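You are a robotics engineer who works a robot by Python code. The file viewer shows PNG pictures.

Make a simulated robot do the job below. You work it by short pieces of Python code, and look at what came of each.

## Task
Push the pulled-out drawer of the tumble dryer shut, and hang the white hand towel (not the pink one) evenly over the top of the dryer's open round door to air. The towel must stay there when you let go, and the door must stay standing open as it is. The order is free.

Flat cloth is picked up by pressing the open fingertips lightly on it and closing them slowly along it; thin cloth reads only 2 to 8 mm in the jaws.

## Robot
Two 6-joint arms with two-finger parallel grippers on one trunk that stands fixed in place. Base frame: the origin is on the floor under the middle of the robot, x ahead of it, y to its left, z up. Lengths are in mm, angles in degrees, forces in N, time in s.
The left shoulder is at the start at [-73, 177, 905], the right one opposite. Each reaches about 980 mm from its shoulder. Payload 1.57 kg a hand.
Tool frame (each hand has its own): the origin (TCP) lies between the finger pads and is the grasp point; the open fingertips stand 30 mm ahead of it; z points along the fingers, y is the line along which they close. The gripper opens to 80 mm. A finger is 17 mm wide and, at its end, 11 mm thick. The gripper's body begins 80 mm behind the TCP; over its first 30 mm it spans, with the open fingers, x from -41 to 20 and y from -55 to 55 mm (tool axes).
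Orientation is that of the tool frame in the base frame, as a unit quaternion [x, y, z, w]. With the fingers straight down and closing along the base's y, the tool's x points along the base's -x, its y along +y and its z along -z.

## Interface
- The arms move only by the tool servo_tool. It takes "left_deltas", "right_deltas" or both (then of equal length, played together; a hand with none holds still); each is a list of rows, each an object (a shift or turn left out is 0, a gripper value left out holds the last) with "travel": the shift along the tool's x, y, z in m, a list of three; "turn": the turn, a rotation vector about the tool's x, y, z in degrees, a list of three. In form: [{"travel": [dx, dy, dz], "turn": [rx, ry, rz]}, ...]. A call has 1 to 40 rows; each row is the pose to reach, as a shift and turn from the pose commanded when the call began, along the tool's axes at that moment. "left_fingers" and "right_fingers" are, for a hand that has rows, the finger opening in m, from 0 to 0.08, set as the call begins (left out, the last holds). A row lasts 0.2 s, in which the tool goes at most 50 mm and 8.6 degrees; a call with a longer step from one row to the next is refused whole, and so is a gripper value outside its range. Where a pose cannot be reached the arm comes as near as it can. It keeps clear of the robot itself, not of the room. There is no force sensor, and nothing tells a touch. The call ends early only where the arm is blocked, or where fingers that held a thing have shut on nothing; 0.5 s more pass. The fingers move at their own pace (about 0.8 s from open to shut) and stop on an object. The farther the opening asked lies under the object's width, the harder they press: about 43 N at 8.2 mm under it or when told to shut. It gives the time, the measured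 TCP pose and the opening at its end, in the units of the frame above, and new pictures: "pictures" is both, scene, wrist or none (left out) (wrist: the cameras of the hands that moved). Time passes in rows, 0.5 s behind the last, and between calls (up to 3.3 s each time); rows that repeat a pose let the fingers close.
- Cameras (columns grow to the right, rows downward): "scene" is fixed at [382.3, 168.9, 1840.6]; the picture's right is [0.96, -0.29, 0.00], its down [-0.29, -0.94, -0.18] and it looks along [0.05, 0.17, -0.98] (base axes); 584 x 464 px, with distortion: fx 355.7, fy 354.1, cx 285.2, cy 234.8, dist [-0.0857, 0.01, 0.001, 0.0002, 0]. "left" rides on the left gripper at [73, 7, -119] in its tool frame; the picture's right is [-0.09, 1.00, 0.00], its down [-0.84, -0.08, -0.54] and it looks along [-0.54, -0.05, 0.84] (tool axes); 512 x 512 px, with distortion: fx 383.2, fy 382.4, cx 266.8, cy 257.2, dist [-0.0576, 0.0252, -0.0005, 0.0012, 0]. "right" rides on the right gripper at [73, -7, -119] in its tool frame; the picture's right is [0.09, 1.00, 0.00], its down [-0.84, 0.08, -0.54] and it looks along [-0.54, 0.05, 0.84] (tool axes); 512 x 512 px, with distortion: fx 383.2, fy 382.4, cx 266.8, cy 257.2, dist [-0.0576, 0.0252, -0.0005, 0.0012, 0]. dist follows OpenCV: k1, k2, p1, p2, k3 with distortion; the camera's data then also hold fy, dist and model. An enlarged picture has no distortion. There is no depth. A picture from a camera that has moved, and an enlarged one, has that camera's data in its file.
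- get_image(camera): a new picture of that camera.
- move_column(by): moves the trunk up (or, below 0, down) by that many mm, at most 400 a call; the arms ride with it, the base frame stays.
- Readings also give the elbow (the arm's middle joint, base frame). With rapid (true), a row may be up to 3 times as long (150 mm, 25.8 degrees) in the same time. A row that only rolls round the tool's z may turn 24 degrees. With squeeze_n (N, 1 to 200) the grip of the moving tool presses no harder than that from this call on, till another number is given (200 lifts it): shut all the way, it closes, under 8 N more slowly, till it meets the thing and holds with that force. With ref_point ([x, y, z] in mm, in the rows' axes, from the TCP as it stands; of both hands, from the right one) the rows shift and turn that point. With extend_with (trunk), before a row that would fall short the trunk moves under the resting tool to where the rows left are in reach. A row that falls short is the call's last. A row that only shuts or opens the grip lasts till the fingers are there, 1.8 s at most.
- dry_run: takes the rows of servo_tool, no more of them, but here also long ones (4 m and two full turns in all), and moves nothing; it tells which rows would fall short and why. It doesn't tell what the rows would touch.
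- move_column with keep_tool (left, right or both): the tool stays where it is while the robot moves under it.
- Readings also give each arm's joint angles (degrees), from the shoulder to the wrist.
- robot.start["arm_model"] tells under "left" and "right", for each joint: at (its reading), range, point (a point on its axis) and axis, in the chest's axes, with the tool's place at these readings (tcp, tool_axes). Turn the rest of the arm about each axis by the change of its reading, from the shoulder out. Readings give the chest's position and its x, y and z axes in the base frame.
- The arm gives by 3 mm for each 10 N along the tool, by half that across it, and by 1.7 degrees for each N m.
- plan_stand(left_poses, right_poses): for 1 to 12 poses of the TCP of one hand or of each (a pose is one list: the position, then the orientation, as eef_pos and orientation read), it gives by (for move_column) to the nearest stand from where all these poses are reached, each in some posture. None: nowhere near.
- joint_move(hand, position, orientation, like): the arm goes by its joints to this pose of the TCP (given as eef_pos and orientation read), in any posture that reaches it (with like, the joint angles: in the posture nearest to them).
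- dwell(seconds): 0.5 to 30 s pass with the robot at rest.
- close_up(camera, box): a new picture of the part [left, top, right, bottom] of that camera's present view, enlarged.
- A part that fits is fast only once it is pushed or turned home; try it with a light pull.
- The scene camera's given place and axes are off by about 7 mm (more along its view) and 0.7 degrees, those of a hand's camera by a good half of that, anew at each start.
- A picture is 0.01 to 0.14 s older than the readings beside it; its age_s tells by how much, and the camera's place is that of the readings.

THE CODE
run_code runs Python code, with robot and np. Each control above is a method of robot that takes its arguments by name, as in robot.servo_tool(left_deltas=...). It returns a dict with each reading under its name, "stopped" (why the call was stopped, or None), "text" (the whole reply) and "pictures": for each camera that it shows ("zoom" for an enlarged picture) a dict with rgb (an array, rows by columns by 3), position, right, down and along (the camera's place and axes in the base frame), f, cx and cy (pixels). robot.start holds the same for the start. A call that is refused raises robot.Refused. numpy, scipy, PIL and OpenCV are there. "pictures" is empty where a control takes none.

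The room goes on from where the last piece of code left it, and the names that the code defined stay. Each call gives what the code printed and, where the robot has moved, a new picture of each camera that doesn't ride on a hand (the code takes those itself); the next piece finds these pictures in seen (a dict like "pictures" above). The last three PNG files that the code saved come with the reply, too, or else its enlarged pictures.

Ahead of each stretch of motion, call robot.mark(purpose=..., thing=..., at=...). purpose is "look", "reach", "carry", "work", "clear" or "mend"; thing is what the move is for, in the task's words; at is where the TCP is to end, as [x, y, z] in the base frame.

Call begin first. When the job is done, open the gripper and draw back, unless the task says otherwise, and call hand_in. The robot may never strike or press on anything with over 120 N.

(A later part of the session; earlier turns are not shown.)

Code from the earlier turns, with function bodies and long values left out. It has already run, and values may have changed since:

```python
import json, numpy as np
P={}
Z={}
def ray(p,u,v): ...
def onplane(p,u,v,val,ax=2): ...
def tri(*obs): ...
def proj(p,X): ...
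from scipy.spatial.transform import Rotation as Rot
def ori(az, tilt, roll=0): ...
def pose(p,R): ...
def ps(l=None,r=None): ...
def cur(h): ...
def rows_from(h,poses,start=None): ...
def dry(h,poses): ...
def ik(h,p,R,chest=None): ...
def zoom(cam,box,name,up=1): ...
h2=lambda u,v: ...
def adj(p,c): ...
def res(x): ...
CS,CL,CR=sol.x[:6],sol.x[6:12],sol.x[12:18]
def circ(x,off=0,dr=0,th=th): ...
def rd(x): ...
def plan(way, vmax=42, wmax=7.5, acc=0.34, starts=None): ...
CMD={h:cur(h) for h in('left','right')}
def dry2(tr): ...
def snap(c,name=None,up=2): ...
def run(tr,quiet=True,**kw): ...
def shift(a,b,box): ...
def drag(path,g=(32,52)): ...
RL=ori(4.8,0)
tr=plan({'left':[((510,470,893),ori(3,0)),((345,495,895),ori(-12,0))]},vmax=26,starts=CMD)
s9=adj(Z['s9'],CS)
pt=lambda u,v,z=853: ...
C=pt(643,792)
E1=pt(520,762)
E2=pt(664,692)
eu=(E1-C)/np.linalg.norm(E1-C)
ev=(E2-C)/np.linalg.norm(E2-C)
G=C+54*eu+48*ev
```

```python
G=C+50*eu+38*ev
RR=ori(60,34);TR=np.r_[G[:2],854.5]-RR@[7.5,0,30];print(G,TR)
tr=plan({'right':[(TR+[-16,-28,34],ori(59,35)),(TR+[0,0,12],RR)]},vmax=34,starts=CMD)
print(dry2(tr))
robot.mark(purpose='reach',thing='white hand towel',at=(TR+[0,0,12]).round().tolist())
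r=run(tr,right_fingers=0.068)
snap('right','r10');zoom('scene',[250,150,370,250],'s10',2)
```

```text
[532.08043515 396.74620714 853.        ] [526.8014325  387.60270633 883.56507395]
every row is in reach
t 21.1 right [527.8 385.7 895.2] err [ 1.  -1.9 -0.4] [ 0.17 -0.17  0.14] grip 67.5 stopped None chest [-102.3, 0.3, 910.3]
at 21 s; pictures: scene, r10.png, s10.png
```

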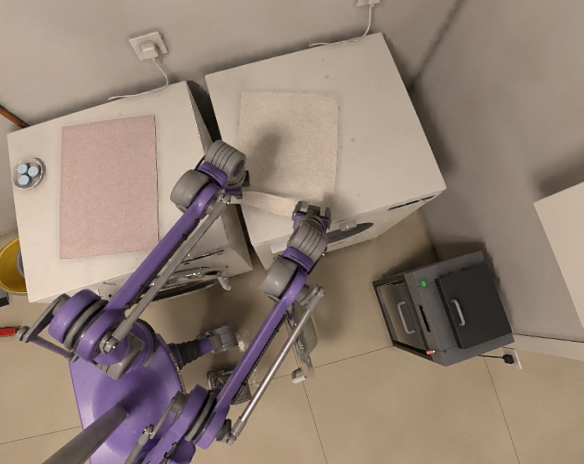

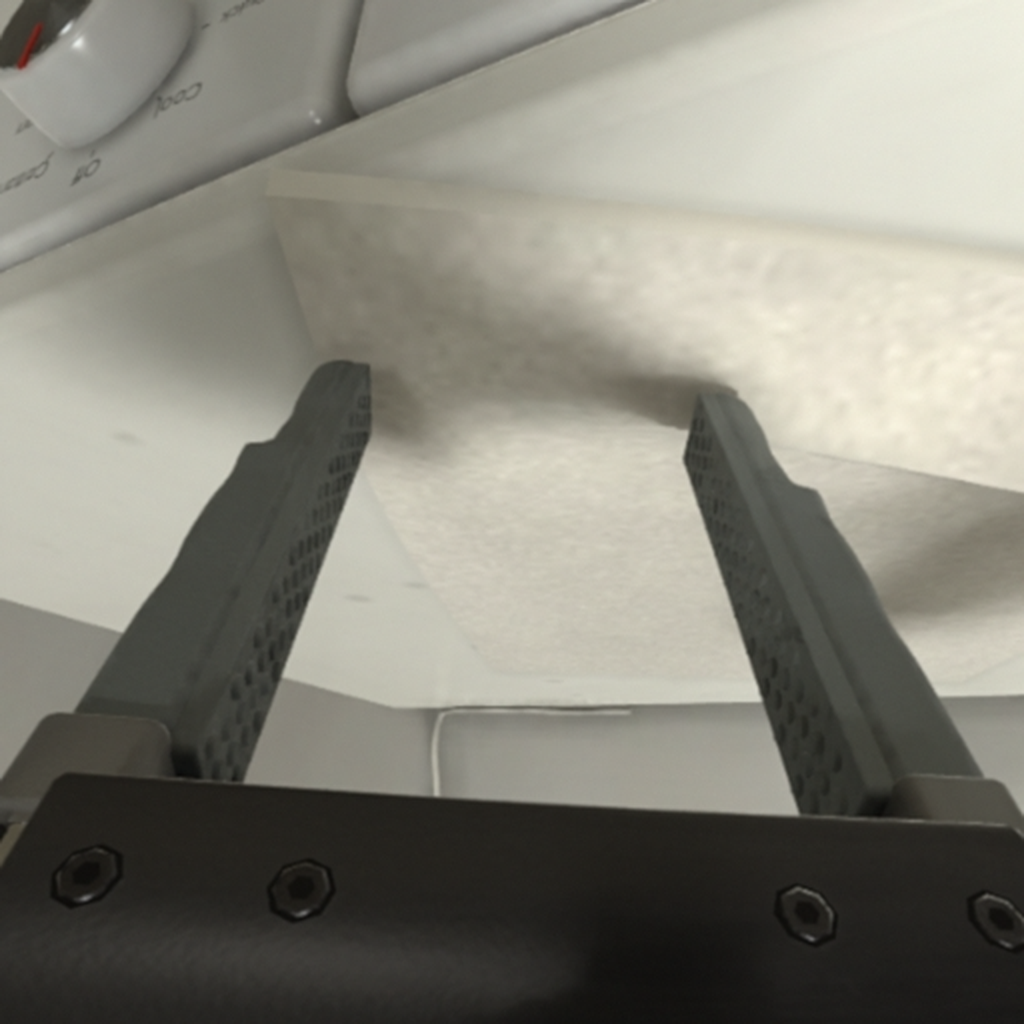

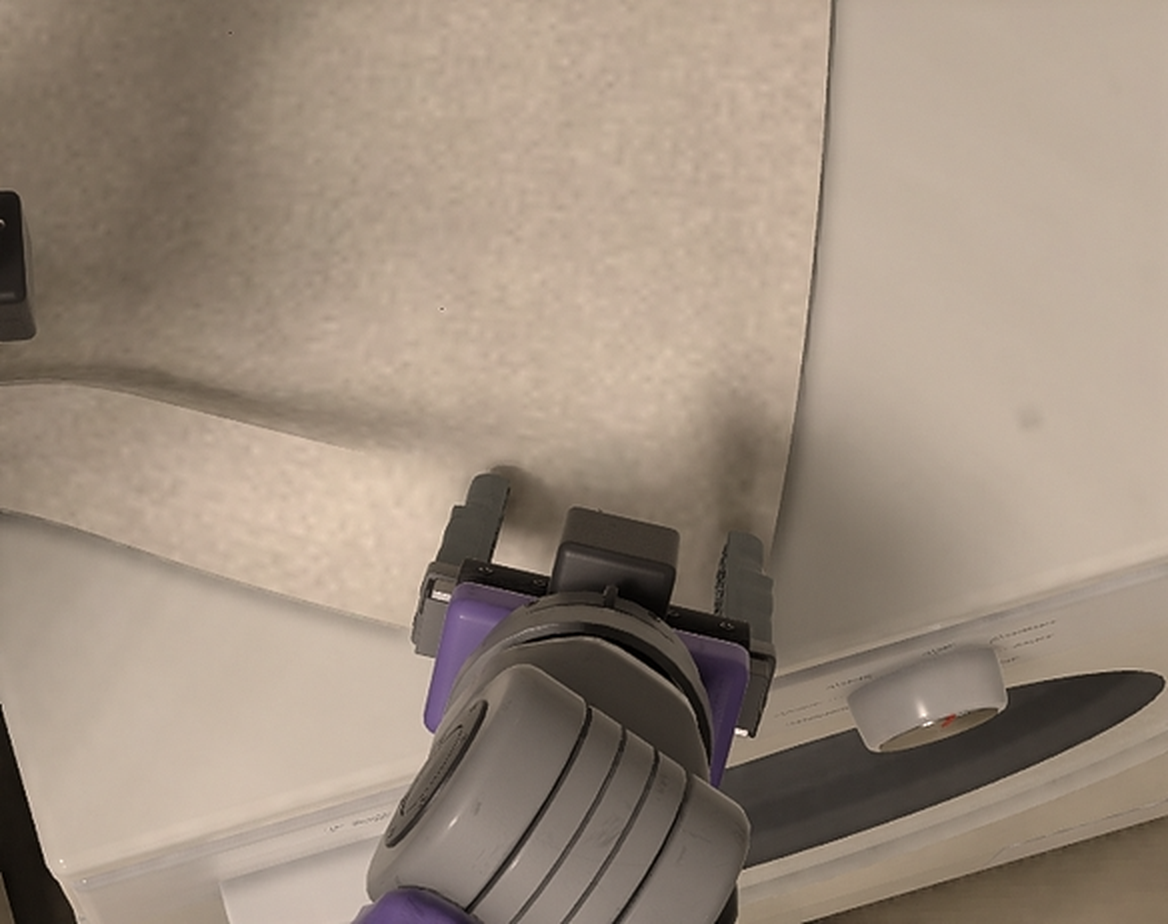

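```python
T1=TR+2*eu-3*ev+[0,0,-2.8]
robot.mark(purpose='reach',thing='white hand towel',at=T1.round().tolist())
r=run(plan({'right':[(T1,RR)]},vmax=11,starts=CMD))
snap('right','r11')
```

```text
t 22.4 right [524.8 384.8 883.7] err [ 1.2 -1.2  2.9] [ 0.53 -0.22 -0.03] grip 67.5 stopped None chest [-102.6, 0.0, 910.3]
at 22 s; pictures: scene, r11.png
```

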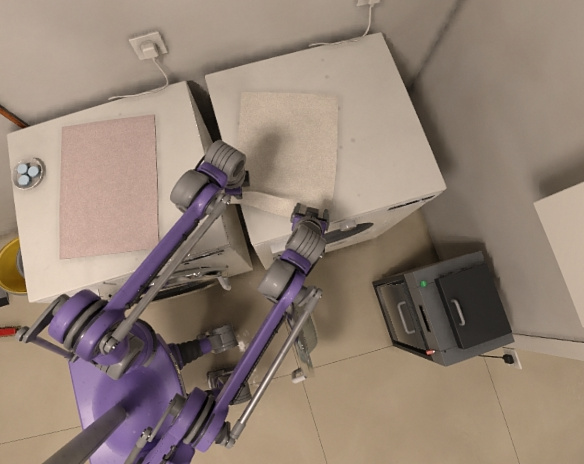

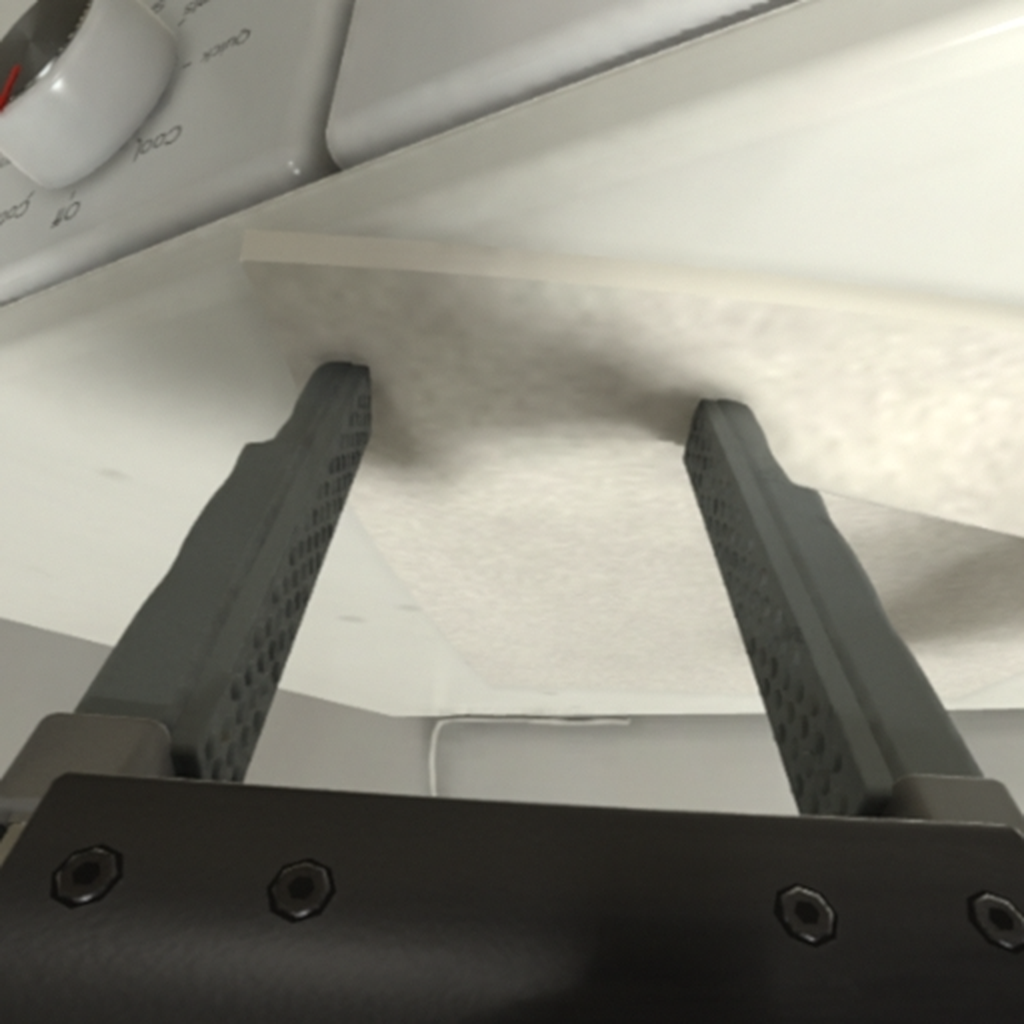

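```python
robot.mark(purpose='reach',thing='white hand towel',at=(T1+31*eu).round().tolist())
r=run({'right':[(T1+s*eu,RR) for s in (6,11)]},right_fingers=0.046,squeeze_n=25)
snap('right','r12')
```

```text
t 23.4 right [514.5 389.6 883. ] err [ 0.3 -2.1  2.2] [ 0.03 -0.18 -0.31] grip 45.6 stopped None chest [-102.7, 0.0, 910.3]
at 23 s; pictures: scene, r12.png
```

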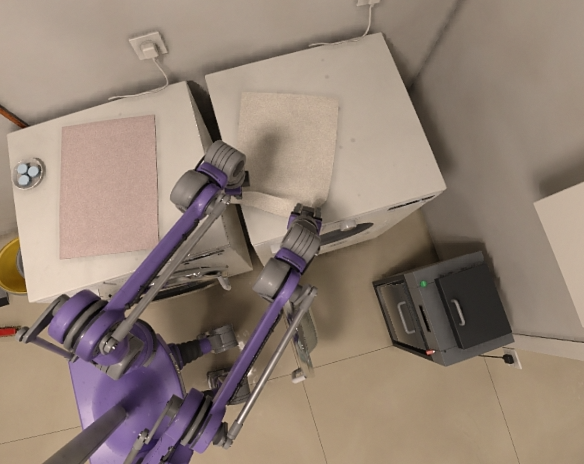

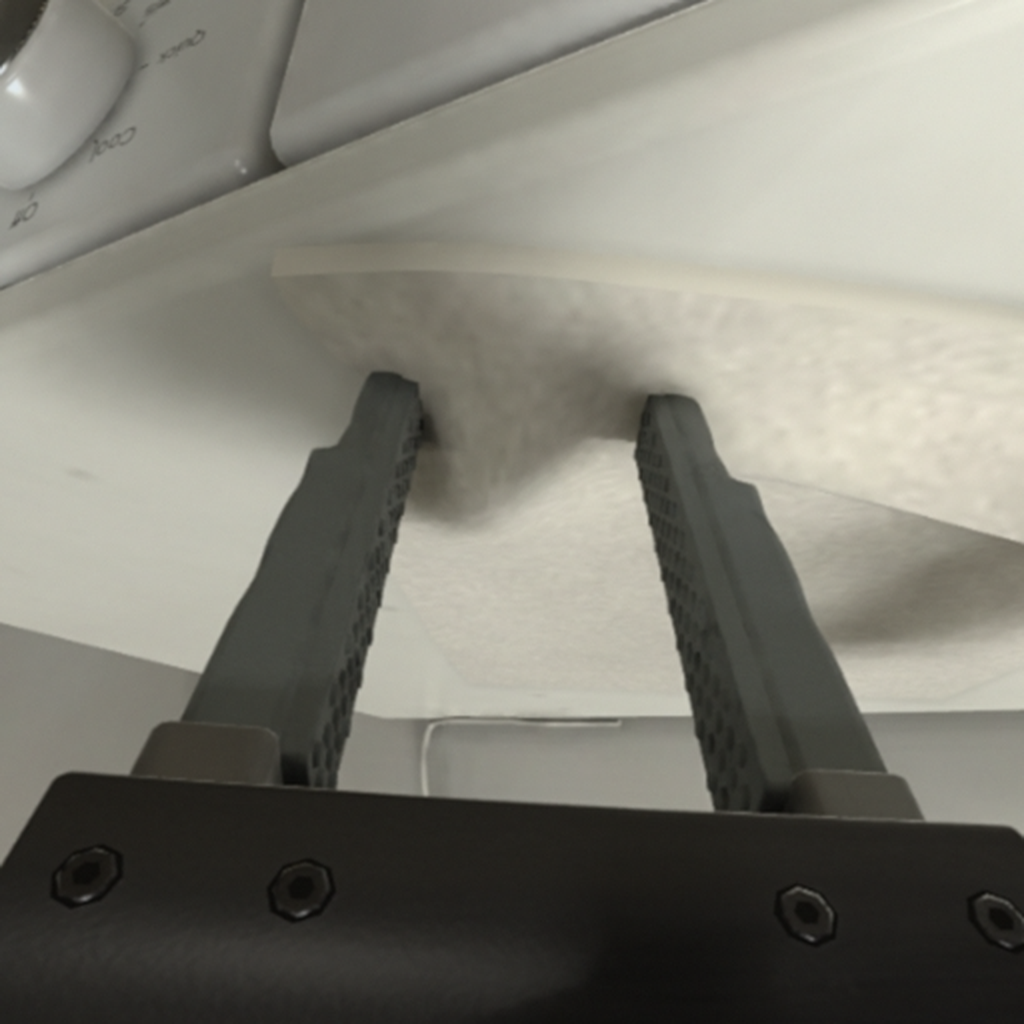

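```python
r=run({'right':[(T1+s*eu,RR) for s in (16,21)]},right_fingers=0.026)
snap('right','r13');zoom('scene',[250,150,370,250],'s13',2)
```

```text
t 24.8 right [506.1 395.2 883.3] err [ 0.5 -1.6  2.5] [-0.1  -0.21  0.19] grip 25.9 stopped None chest [-102.7, -0.1, 910.3]
at 25 s; pictures: scene, r13.png, s13.png
```

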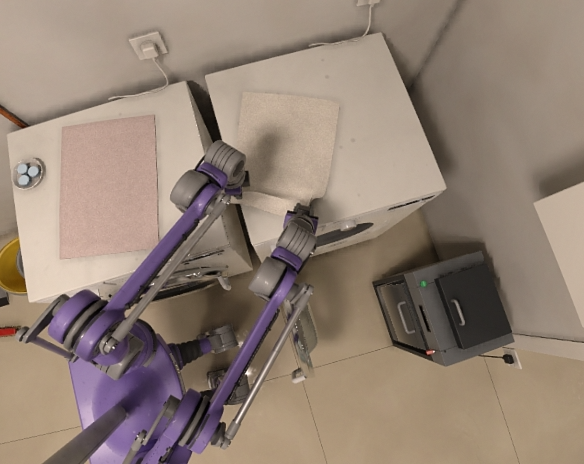

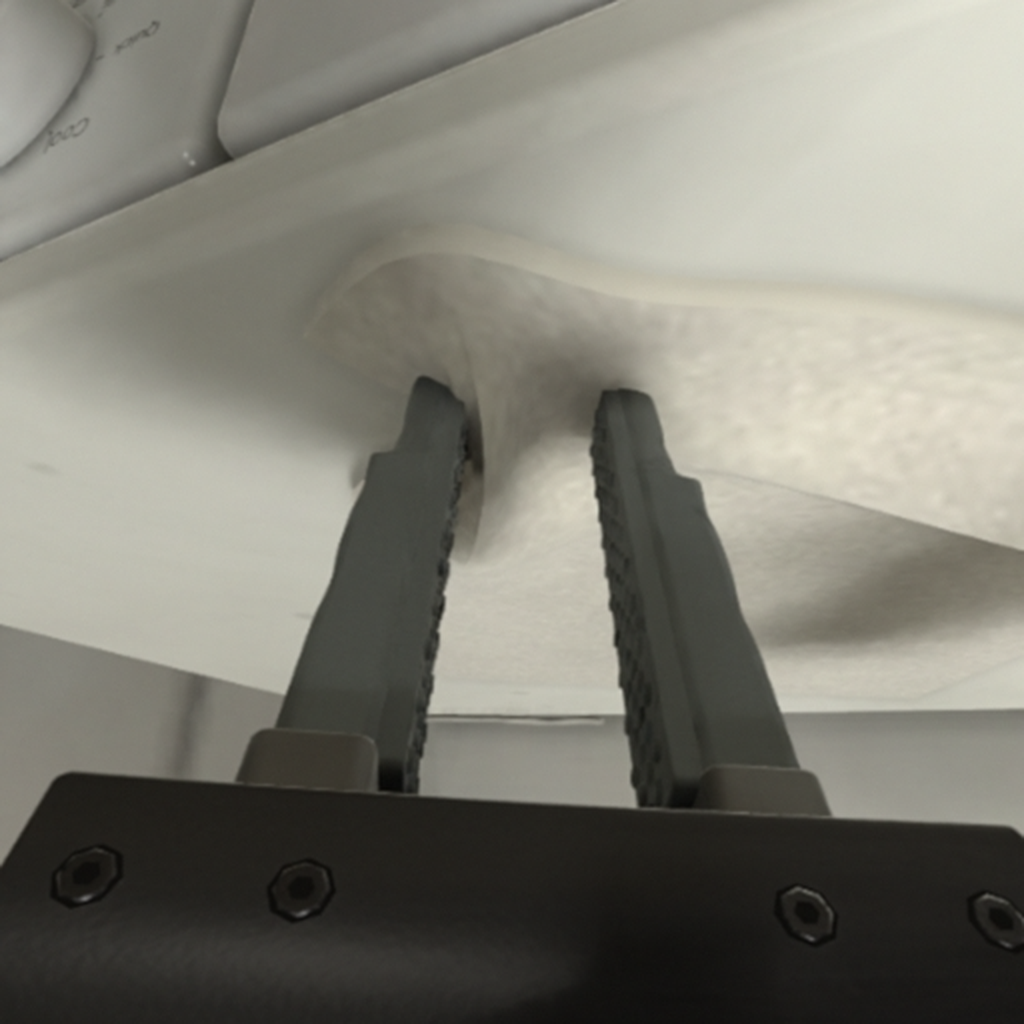

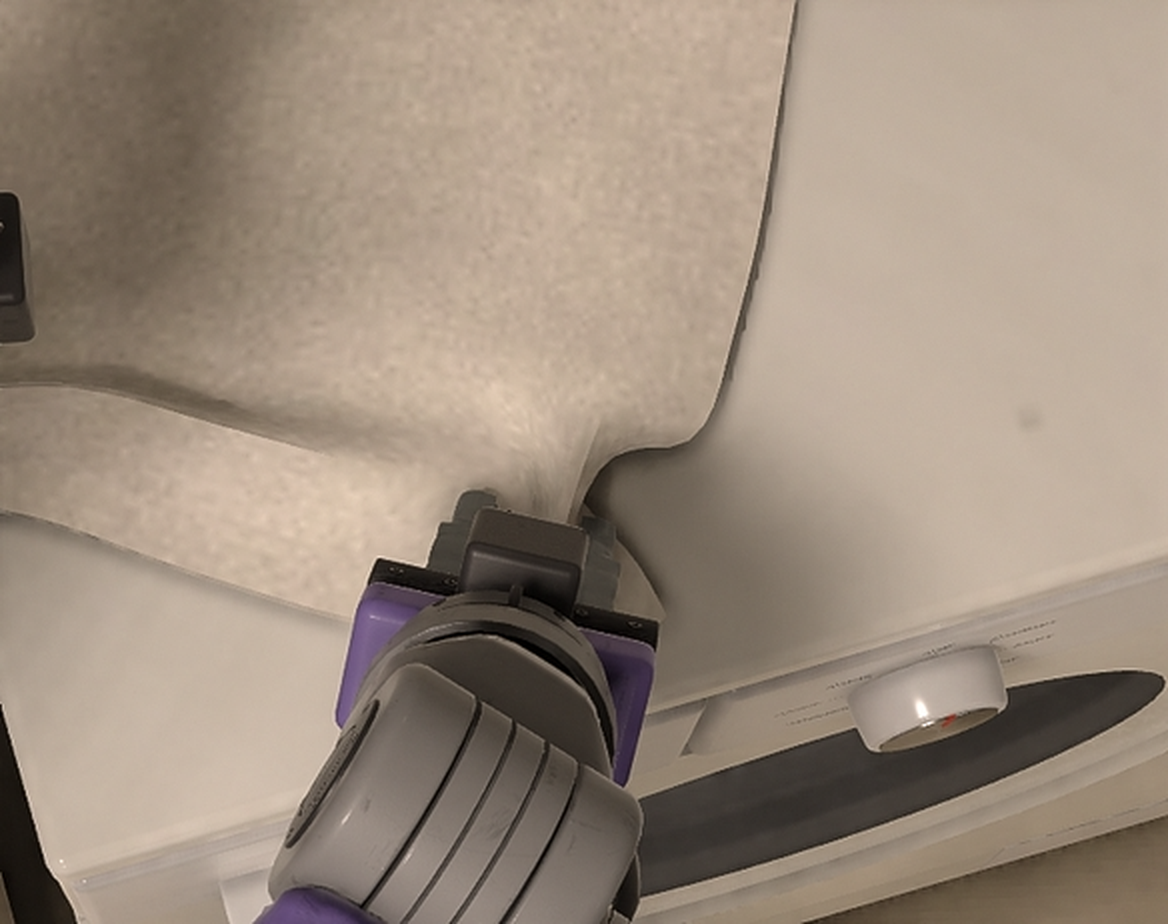

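```python
tip=T1+RR@[7.5,0,30]
q=[]
for s,t in [(25,31),(29,28),(30,26)]:
    Rk=ori(60,t);q.append((tip+s*eu-Rk@[7.5,0,30],Rk))
print(ik('right',*q[-1]),dry2({'right':q}))
if 'every row' in dry2({'right':q}):
    r=run({'right':q+[q[-1]]},right_fingers=0.0)
    zoom('right',[130,90,390,350],'r14',2);zoom('scene',[250,150,370,250],'s14',2)
```

```text
{'j': [-45.9, 57.2, 74.8, -0.7, 57.4, -16.1], 'd': 652, 'elbow': [159.0, 30.0, 1050.0], 'w0': [383.0, 250.0, 1093.0], 'wrist': [452.0, 321.0, 1080.0]} every row is in reach
t 26.5 right [499.8 404.2 884.8] err [-0.1 -0.8  2.8] [ 0.21 -0.41 -0.19] grip 4.5 stopped None chest [-102.6, 0.0, 910.3]
at 27 s; pictures: scene, r14.png, s14.png
```

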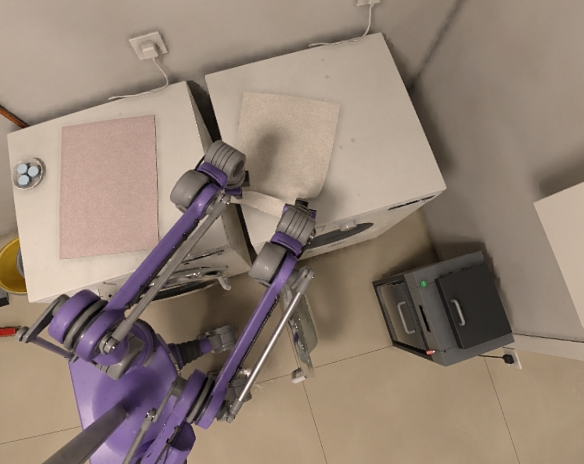

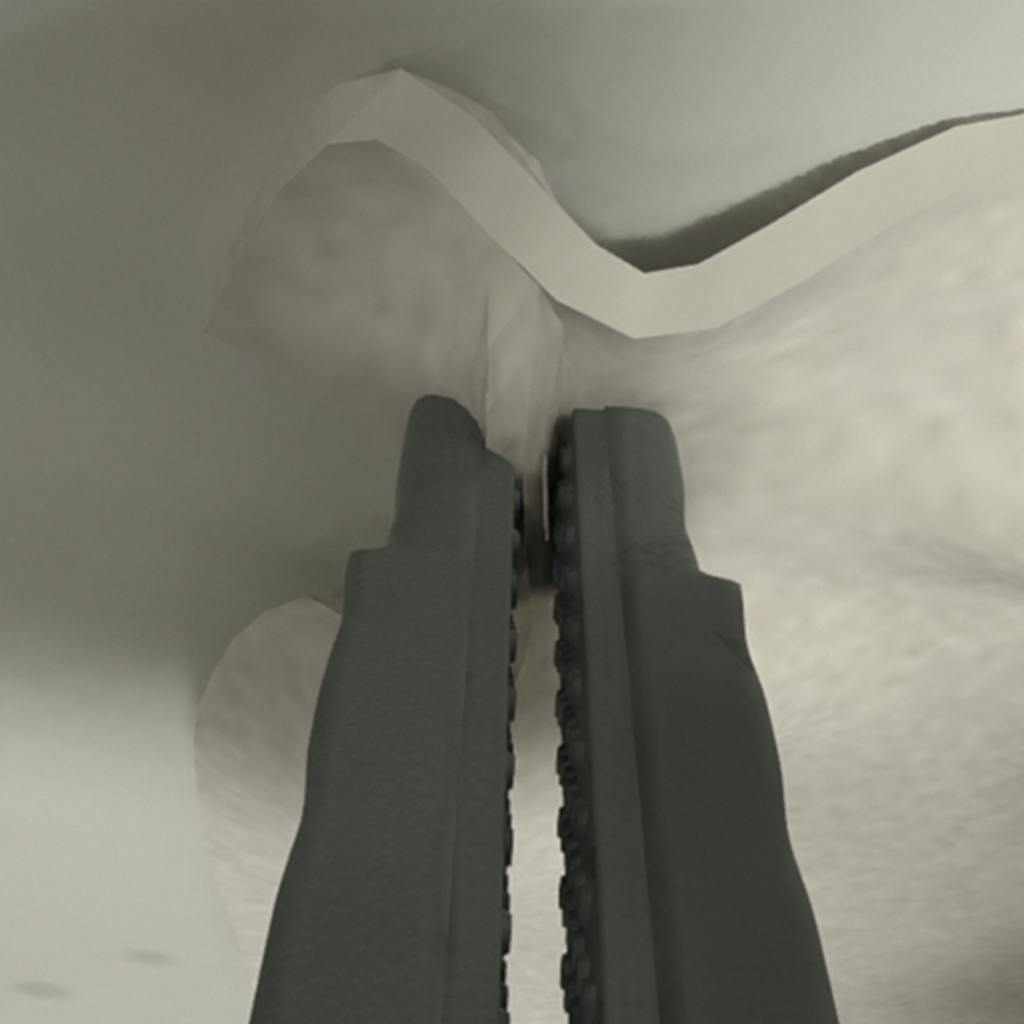

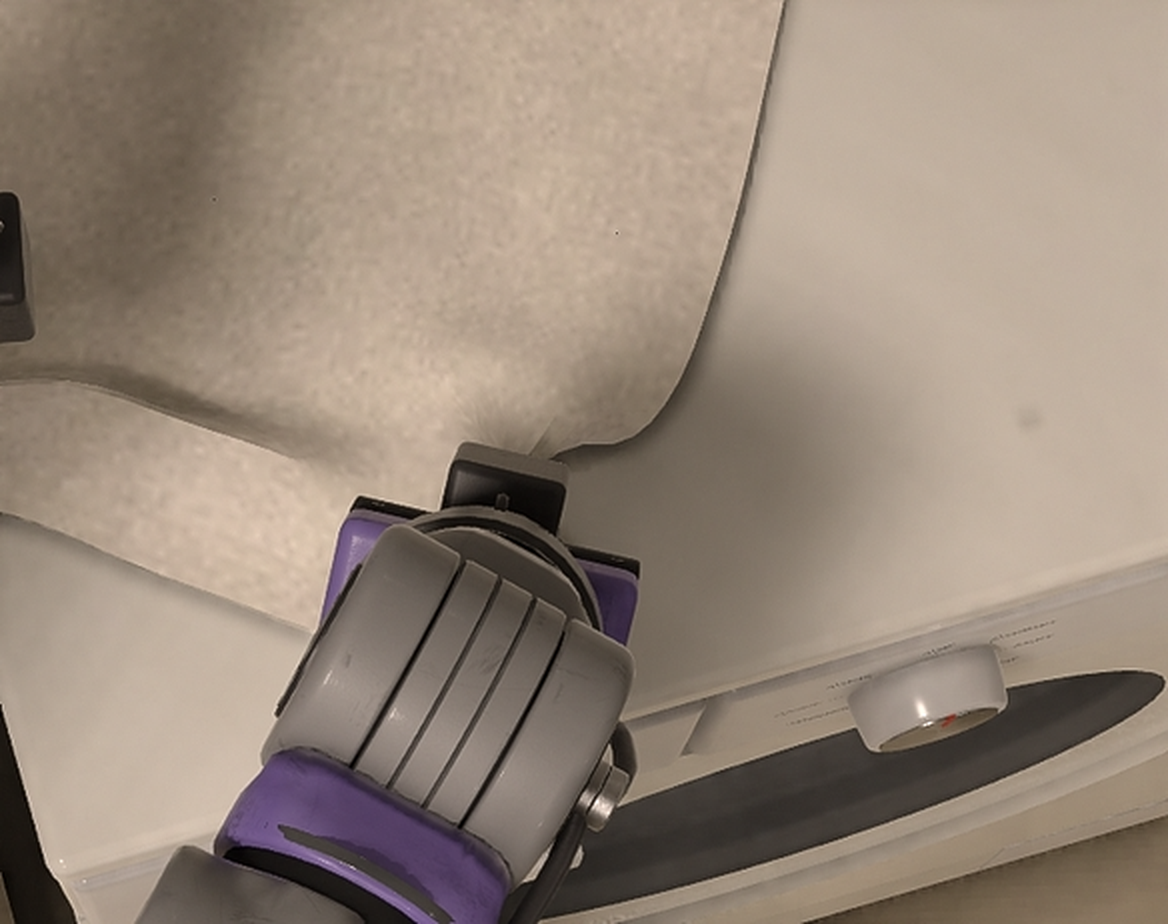

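```python
def pair(M,phi,dz=0,dx=0,lt=0,rt=26,w=178):
    # M: midpoint of the fingertips; phi: heading; dz, dx: right minus left tip (up, along heading)
    f=np.array([np.cos(np.radians(phi)),np.sin(np.radians(phi)),0]);s=np.array([-f[1],f[0],0])
    d=-s*np.sqrt(w*w-dz*dz-dx*dx)+f*dx+[0,0,dz]
    Rl=Rot.from_rotvec(-s*lt,degrees=True).as_matrix()@ori(phi-75,0);Rr_=ori(phi-3,rt)
    return (np.array(M)-d/2-30*Rl[:,2],Rl),(np.array(M)+d/2-30*Rr_[:,2],Rr_)
def both(ws,**kw): return plan({'left':[w[0] for w in ws],'right':[w[1] for w in ws]},starts=CMD,**kw)
W0=pair((420,445,895),62,dz=3,rt=29)
W1=pair((412,405,990),54,dz=18,lt=5,rt=32)
W2=pair((425,285,1115),30,dz=35,lt=15,rt=32)
W3=pair((490,100,1105),0,dz=35,lt=15,rt=26)
for w in (W0,W1,W2,W3): print(ik('left',*w[0]),'\n  ',ik('right',*w[1]))
print(dry2(both([W0,W1,W2,W3],vmax=30)))
tr=both([W0,W1],vmax=26);d=dry2(tr);print(d)
if 'every row' in d:
    robot.mark(purpose='carry',thing='white hand towel',at=W1[0][0].round().tolist())
    r=run(tr)
    snap('right','r15');snap('left','l15');zoom('scene',[190,60,430,290],'s15',2)
```

```text
{'j': [40.5, 10.4, 94.8, 7.0, 81.9, -54.0], 'd': 489, 'elbow': [36.0, 217.0, 1228.0], 'w0': [267.0, 422.0, 1158.0], 'wrist': [341.0, 487.0, 1144.0]} 
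   {'j': [-45.9, 47.8, 77.2, -0.2, 54.4, -15.4], 'd': 638, 'elbow': [143.0, 6.0, 1099.0], 'w0': [368.0, 228.0, 1128.0], 'wrist': [436.0, 299.0, 1115.0]}
{'j': [38.3, 2.0, 80.8, 5.3, 76.8, -59.5], 'd': 510, 'elbow': [-0.0, 184.0, 1240.0], 'w0': [250.0, 378.0, 1245.0], 'wrist': [328.0, 439.0, 1230.0]} 
   {'j': [-46.3, 33.9, 70.9, -4.9, 50.8, -5.4], 'd': 626, 'elbow': [110.0, -38.0, 1160.0], 'w0': [332.0, 178.0, 1224.0], 'wrist': [400.0, 250.0, 1211.0]}
{'j': [26.0, -4.7, 60.0, 3.7, 65.5, -71.1], 'd': 558, 'elbow': [-35.0, 164.0, 1246.0], 'w0': [237.0, 284.0, 1356.0], 'wrist': [325.0, 328.0, 1339.0]} 
   {'j': [-44.2, 18.8, 54.1, -19.3, 52.2, 22.5], 'd': 629, 'elbow': [65.0, -99.0, 1209.0], 'w0': [280.0, 80.0, 1358.0], 'wrist': [351.0, 149.0, 1345.0]}
{'j': [1.5, 7.2, 57.8, 0.7, 64.3, -76.7], 'd': 597, 'elbow': [32.0, 178.0, 1231.0], 'w0': [327.0, 185.0, 1348.0], 'wrist': [425.0, 187.0, 1329.0]} 
   {'j': [-28.2, 8.7, 55.5, -20.7, 59.0, 37.1], 'd': 606, 'elbow': [35.0, -152.0, 1230.0], 'w0': [294.0, -29.0, 1364.0], 'wrist': [381.0, 18.0, 1347.0]}
every row is in reach
every row is in reach
t 29.1 left [ 339.4  454.4 1010.9] err [ 0.6 -0.5  0. ] [-0.03  0.09  0.14] grip 4.7 stopped None chest [-102.4, 0.3, 910.3]
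t 29.1 right [ 473.7  338.2 1025.2] err [ 0.1 -2.4  0.8] [-0.14 -0.08 -0.15] grip 4.8 stopped None chest [-102.4, 0.3, 910.3]
at 29 s; pictures: scene, r15.png, l15.png, s15.png
```

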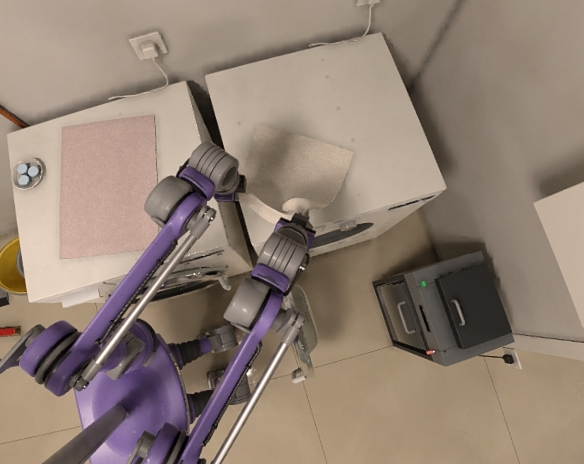

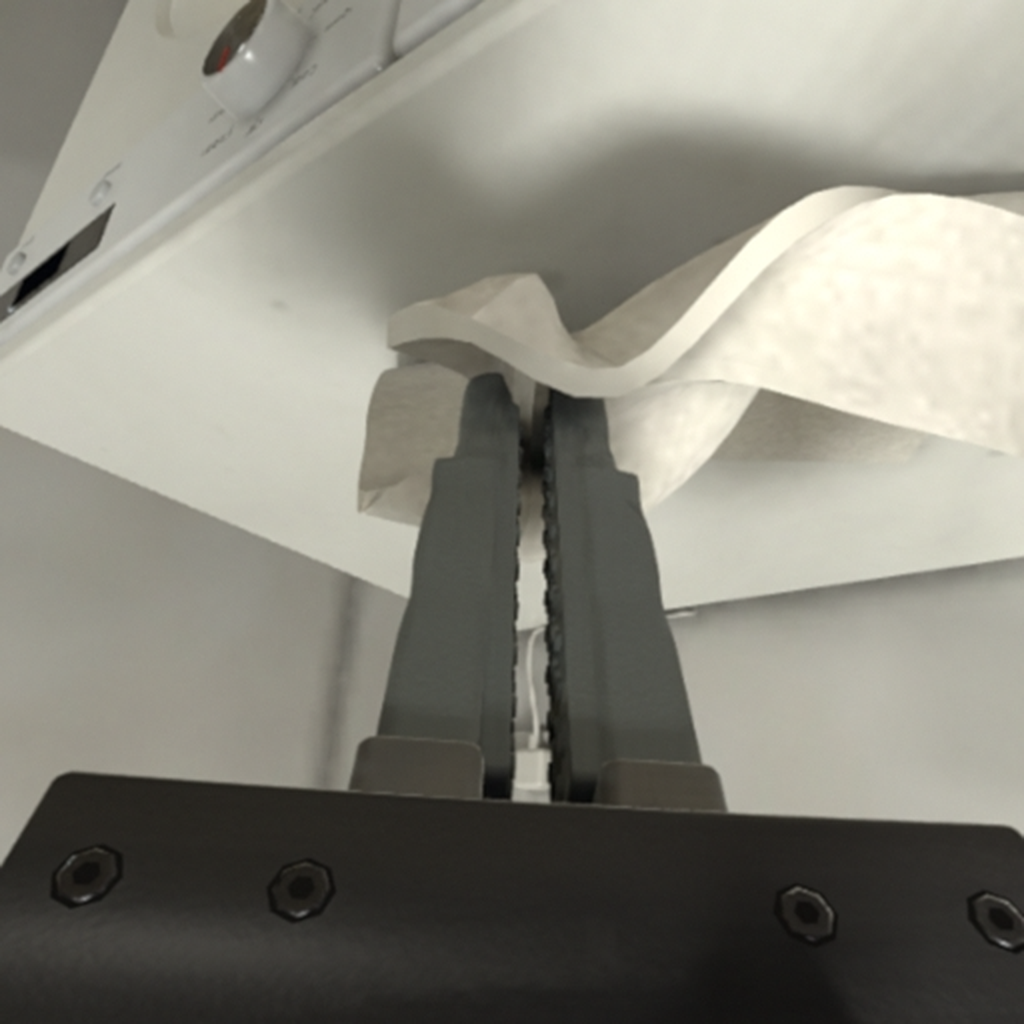

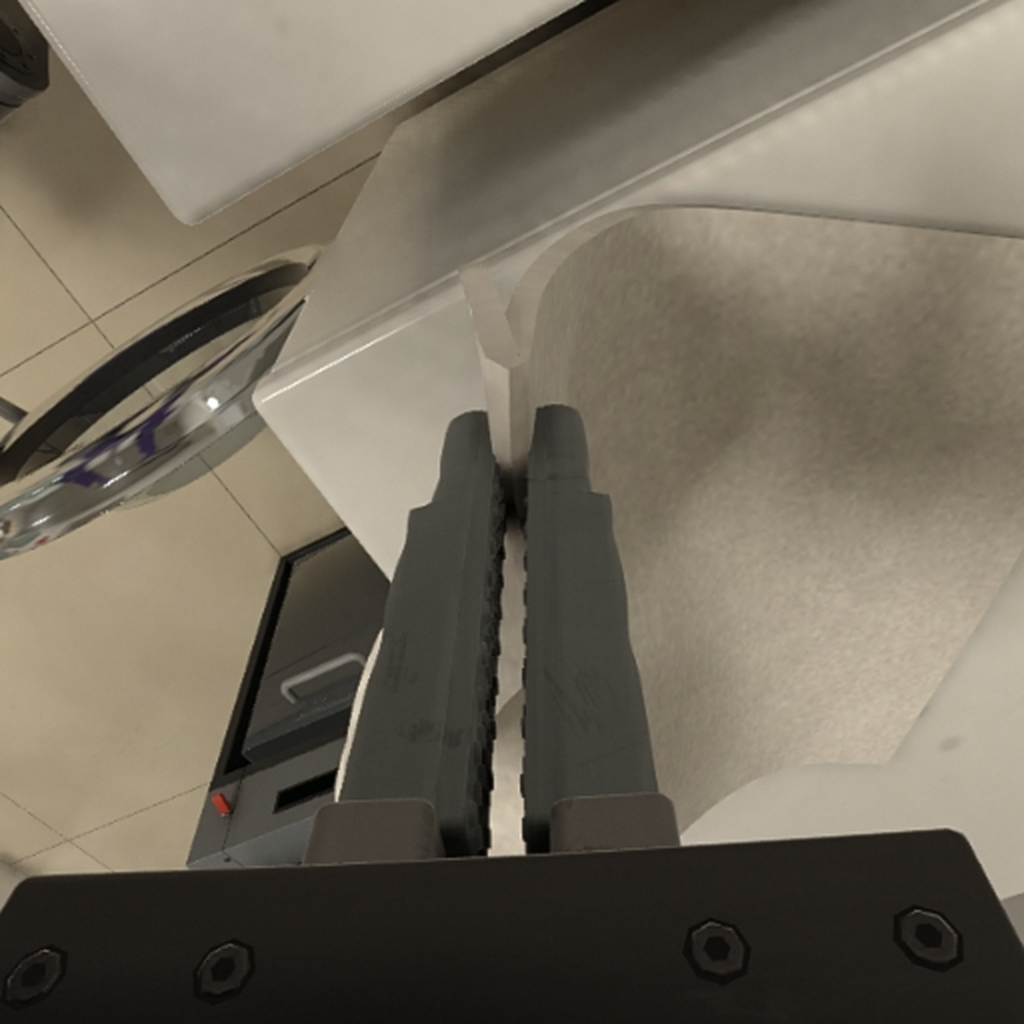

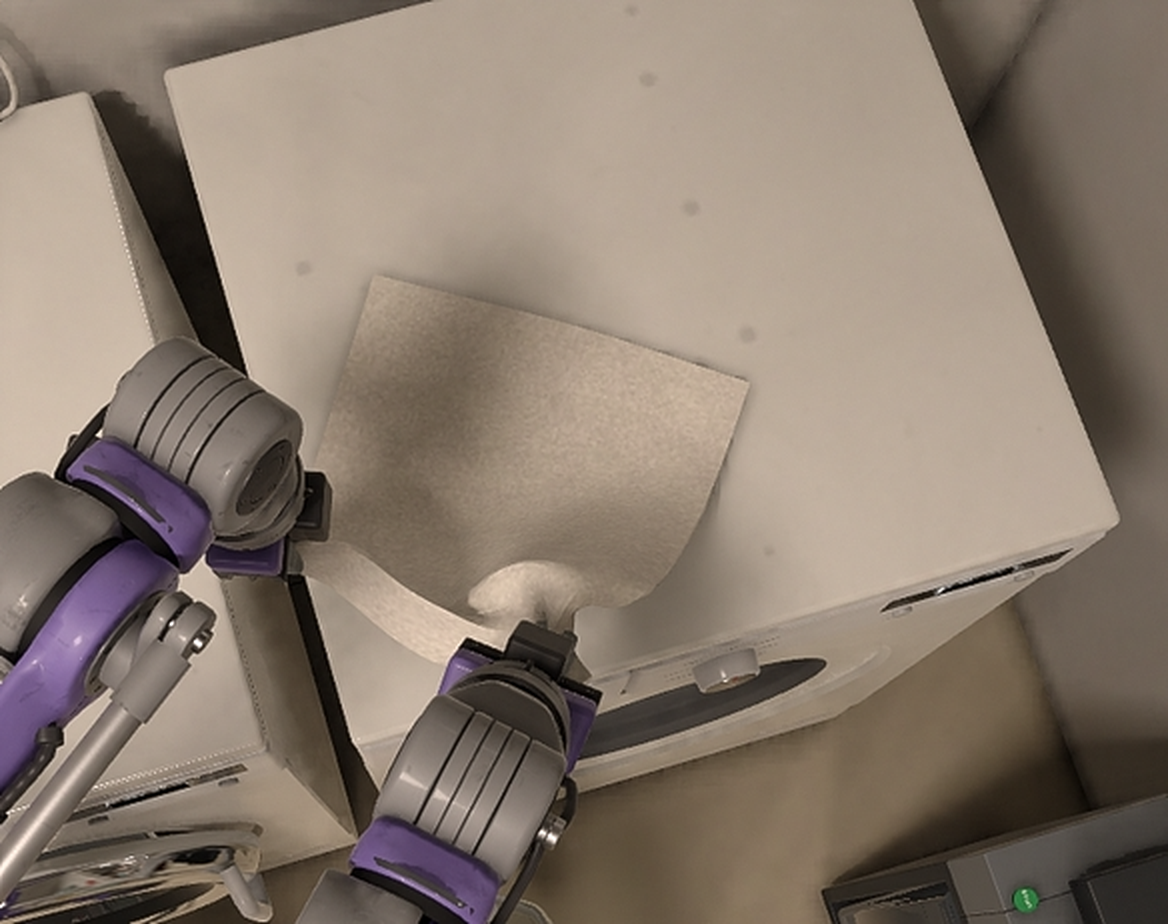

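```python
W2=pair((430,290,1115),30,dz=32,lt=15,rt=30,w=188)
W3=pair((500,108,1095),0,dz=32,lt=15,rt=22,w=192)
tr=both([W2,W3],vmax=26,acc=.25);d=dry2(tr);print(d,len(tr['left']))
if 'every row' in d:
    robot.mark(purpose='carry',thing='white hand towel',at=W3[0][0].round().tolist())
    r=run(tr)
    snap('right','r16');snap('left','l16');zoom('scene',[220,220,440,420],'s16',2)
```

```text
every row is in reach 19
t 33.4 left [ 492.6  202.1 1107.7] err [ 0.4 -0.6 -0.3] [-0.05 -0.34  0.17] grip 4.8 stopped None chest [-102.3, 0.2, 910.3]
t 33.4 right [ 490.1   12.2 1138.2] err [ 1.3 -1.7 -0.6] [ 0.07 -0.04  0.21] grip 4.5 stopped None chest [-102.3, 0.2, 910.3]
at 34 s; pictures: scene, r16.png, l16.png, s16.png
```

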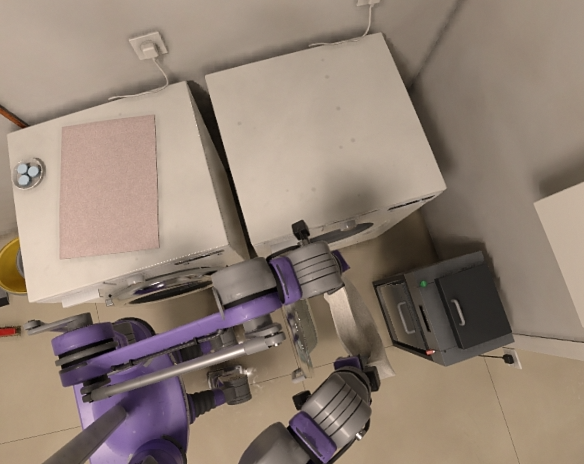

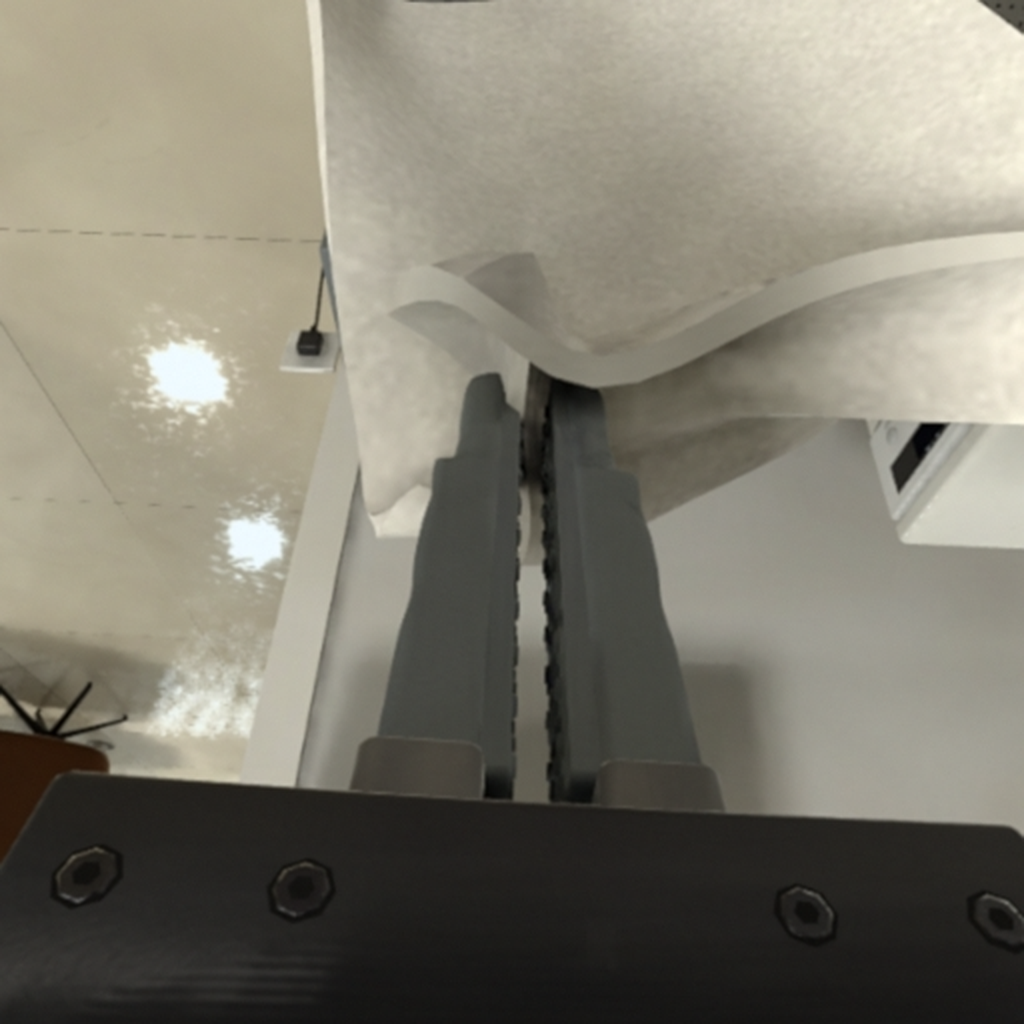

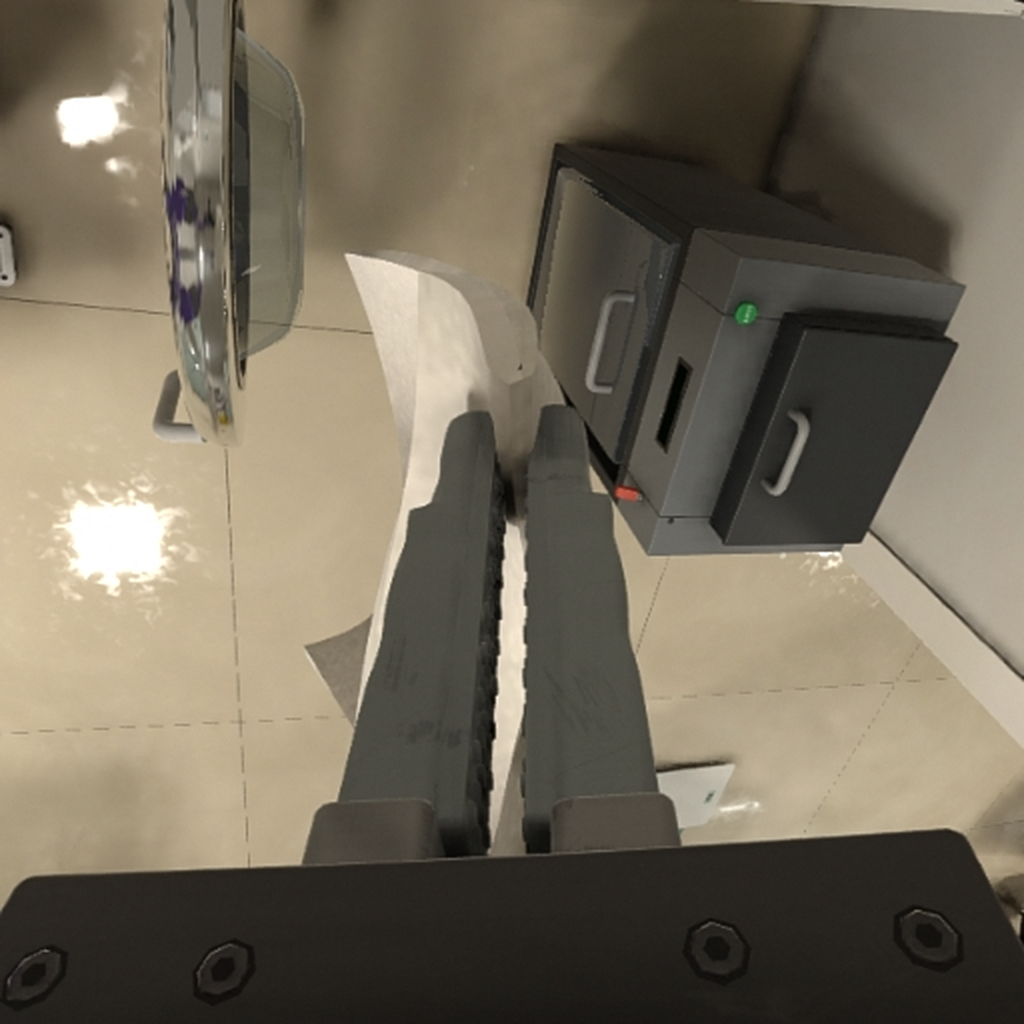

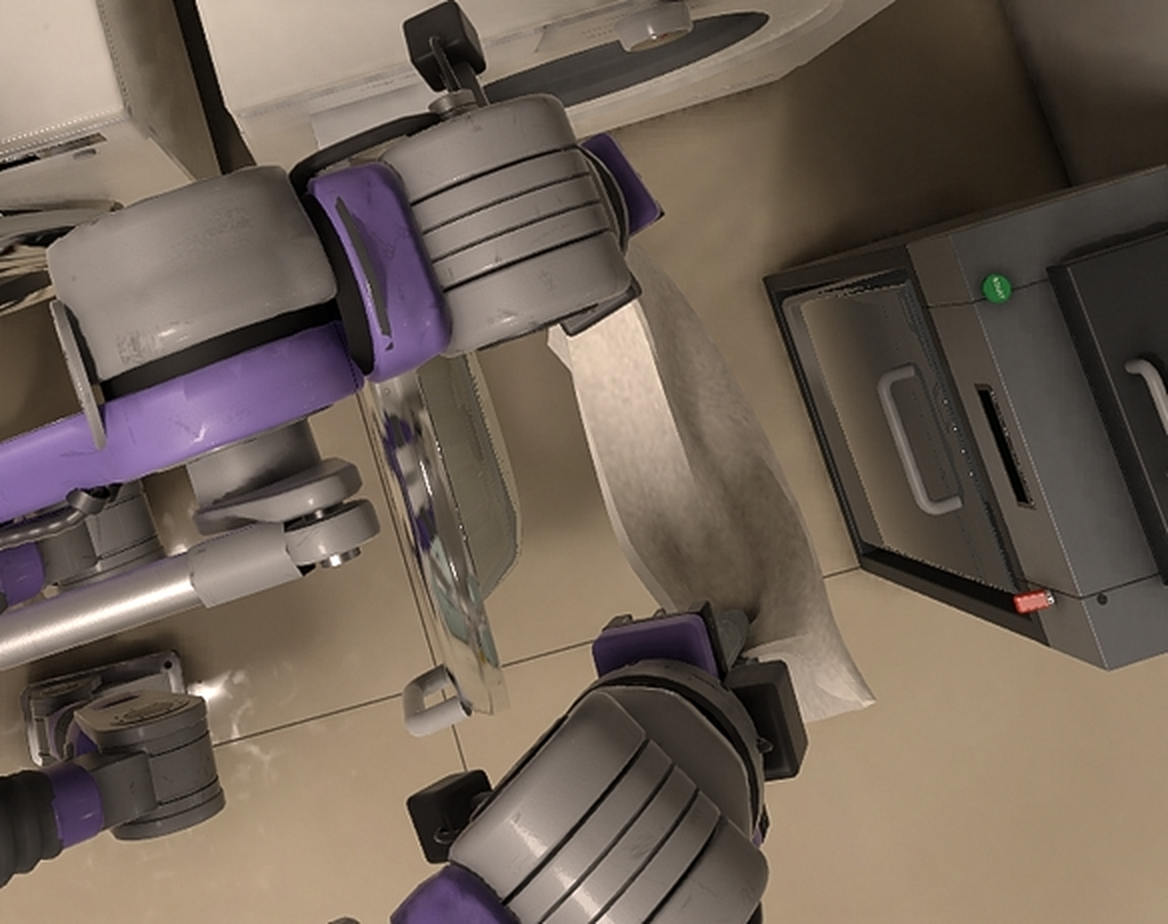

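```python
l16=adj(P['l16'],np.r_[0,0,0,0,0,0]);r16=P['r16'];s16=adj(Z['s16'],CS)
print(l16['position'],r16['position'])
print('door top in left cam',proj(l16,[[409,99,666],[366,99,650],[859,87,605]])*2)
for uv in [(345,255),(305,648),(408,480)]:
    print(uv,[onplane(l16,*h2(*uv),z).round().tolist() for z in (1100,1060,900,740)])
for uv in [(312,0),(326,230),(378,535),(980,0),(1022,32),(450,2),(392,310)]:
    print('r',uv,[onplane(r16,*h2(*uv),x,0).round().tolist() for x in (470,500,530,560)])
for uv in [(873,703),(548,330),(820,570),(740,410)]:
    print('s',uv,[onplane(s16,*h2(*uv),z).round().tolist() for z in (1080,900,740)])
zoom('left',[130,100,330,380],'l17',2);snap('right','r17');zoom('scene',[300,260,410,400],'s17',2)
```

```text
[ 450.4  274.1 1219.4] [ 376.     9.9 1221.1]
door top in left cam [[221.66885681 274.82560664]
 [156.82122137 262.4970779 ]
 [743.97502042 312.38003479]]
(345, 255) [[459.0, 241.0, 1100.0], [462.0, 230.0, 1060.0], [474.0, 185.0, 900.0], [485.0, 141.0, 740.0]]
(305, 648) [[454.0, 161.0, 1100.0], [456.0, 123.0, 1060.0], [461.0, -29.0, 900.0], [466.0, -181.0, 740.0]]
(408, 480) [[472.0, 201.0, 1100.0], [479.0, 177.0, 1060.0], [508.0, 79.0, 900.0], [537.0, -18.0, 740.0]]
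r (312, 0) [[470.0, -60.0, 973.0], [500.0, -82.0, 894.0], [530.0, -105.0, 815.0], [560.0, -127.0, 736.0]]
r (326, 230) [[470.0, -34.0, 1086.0], [500.0, -48.0, 1043.0], [530.0, -61.0, 1000.0], [560.0, -75.0, 956.0]]
r (378, 535) [[470.0, -12.0, 1160.0], [500.0, -19.0, 1140.0], [530.0, -25.0, 1120.0], [560.0, -32.0, 1101.0]]
r (980, 0) [[470.0, 146.0, 946.0], [500.0, 190.0, 858.0], [530.0, 233.0, 770.0], [560.0, 277.0, 682.0]]
r (1022, 32) [[470.0, 152.0, 968.0], [500.0, 197.0, 887.0], [530.0, 243.0, 806.0], [560.0, 288.0, 726.0]]
r (450, 2) [[470.0, -20.0, 971.0], [500.0, -29.0, 891.0], [530.0, -39.0, 811.0], [560.0, -48.0, 731.0]]
r (392, 310) [[470.0, -17.0, 1110.0], [500.0, -25.0, 1074.0], [530.0, -34.0, 1039.0], [560.0, -42.0, 1003.0]]
s (873, 703) [[555.0, -39.0, 1080.0], [596.0, -89.0, 900.0], [632.0, -134.0, 740.0]]
s (548, 330) [[465.0, 163.0, 1080.0], [485.0, 160.0, 900.0], [502.0, 158.0, 740.0]]
s (820, 570) [[551.0, 23.0, 1080.0], [591.0, -13.0, 900.0], [627.0, -45.0, 740.0]]
s (740, 410) [[540.0, 101.0, 1080.0], [577.0, 84.0, 900.0], [610.0, 69.0, 740.0]]
at 36 s; pictures: l17.png, r17.png, s17.png
```

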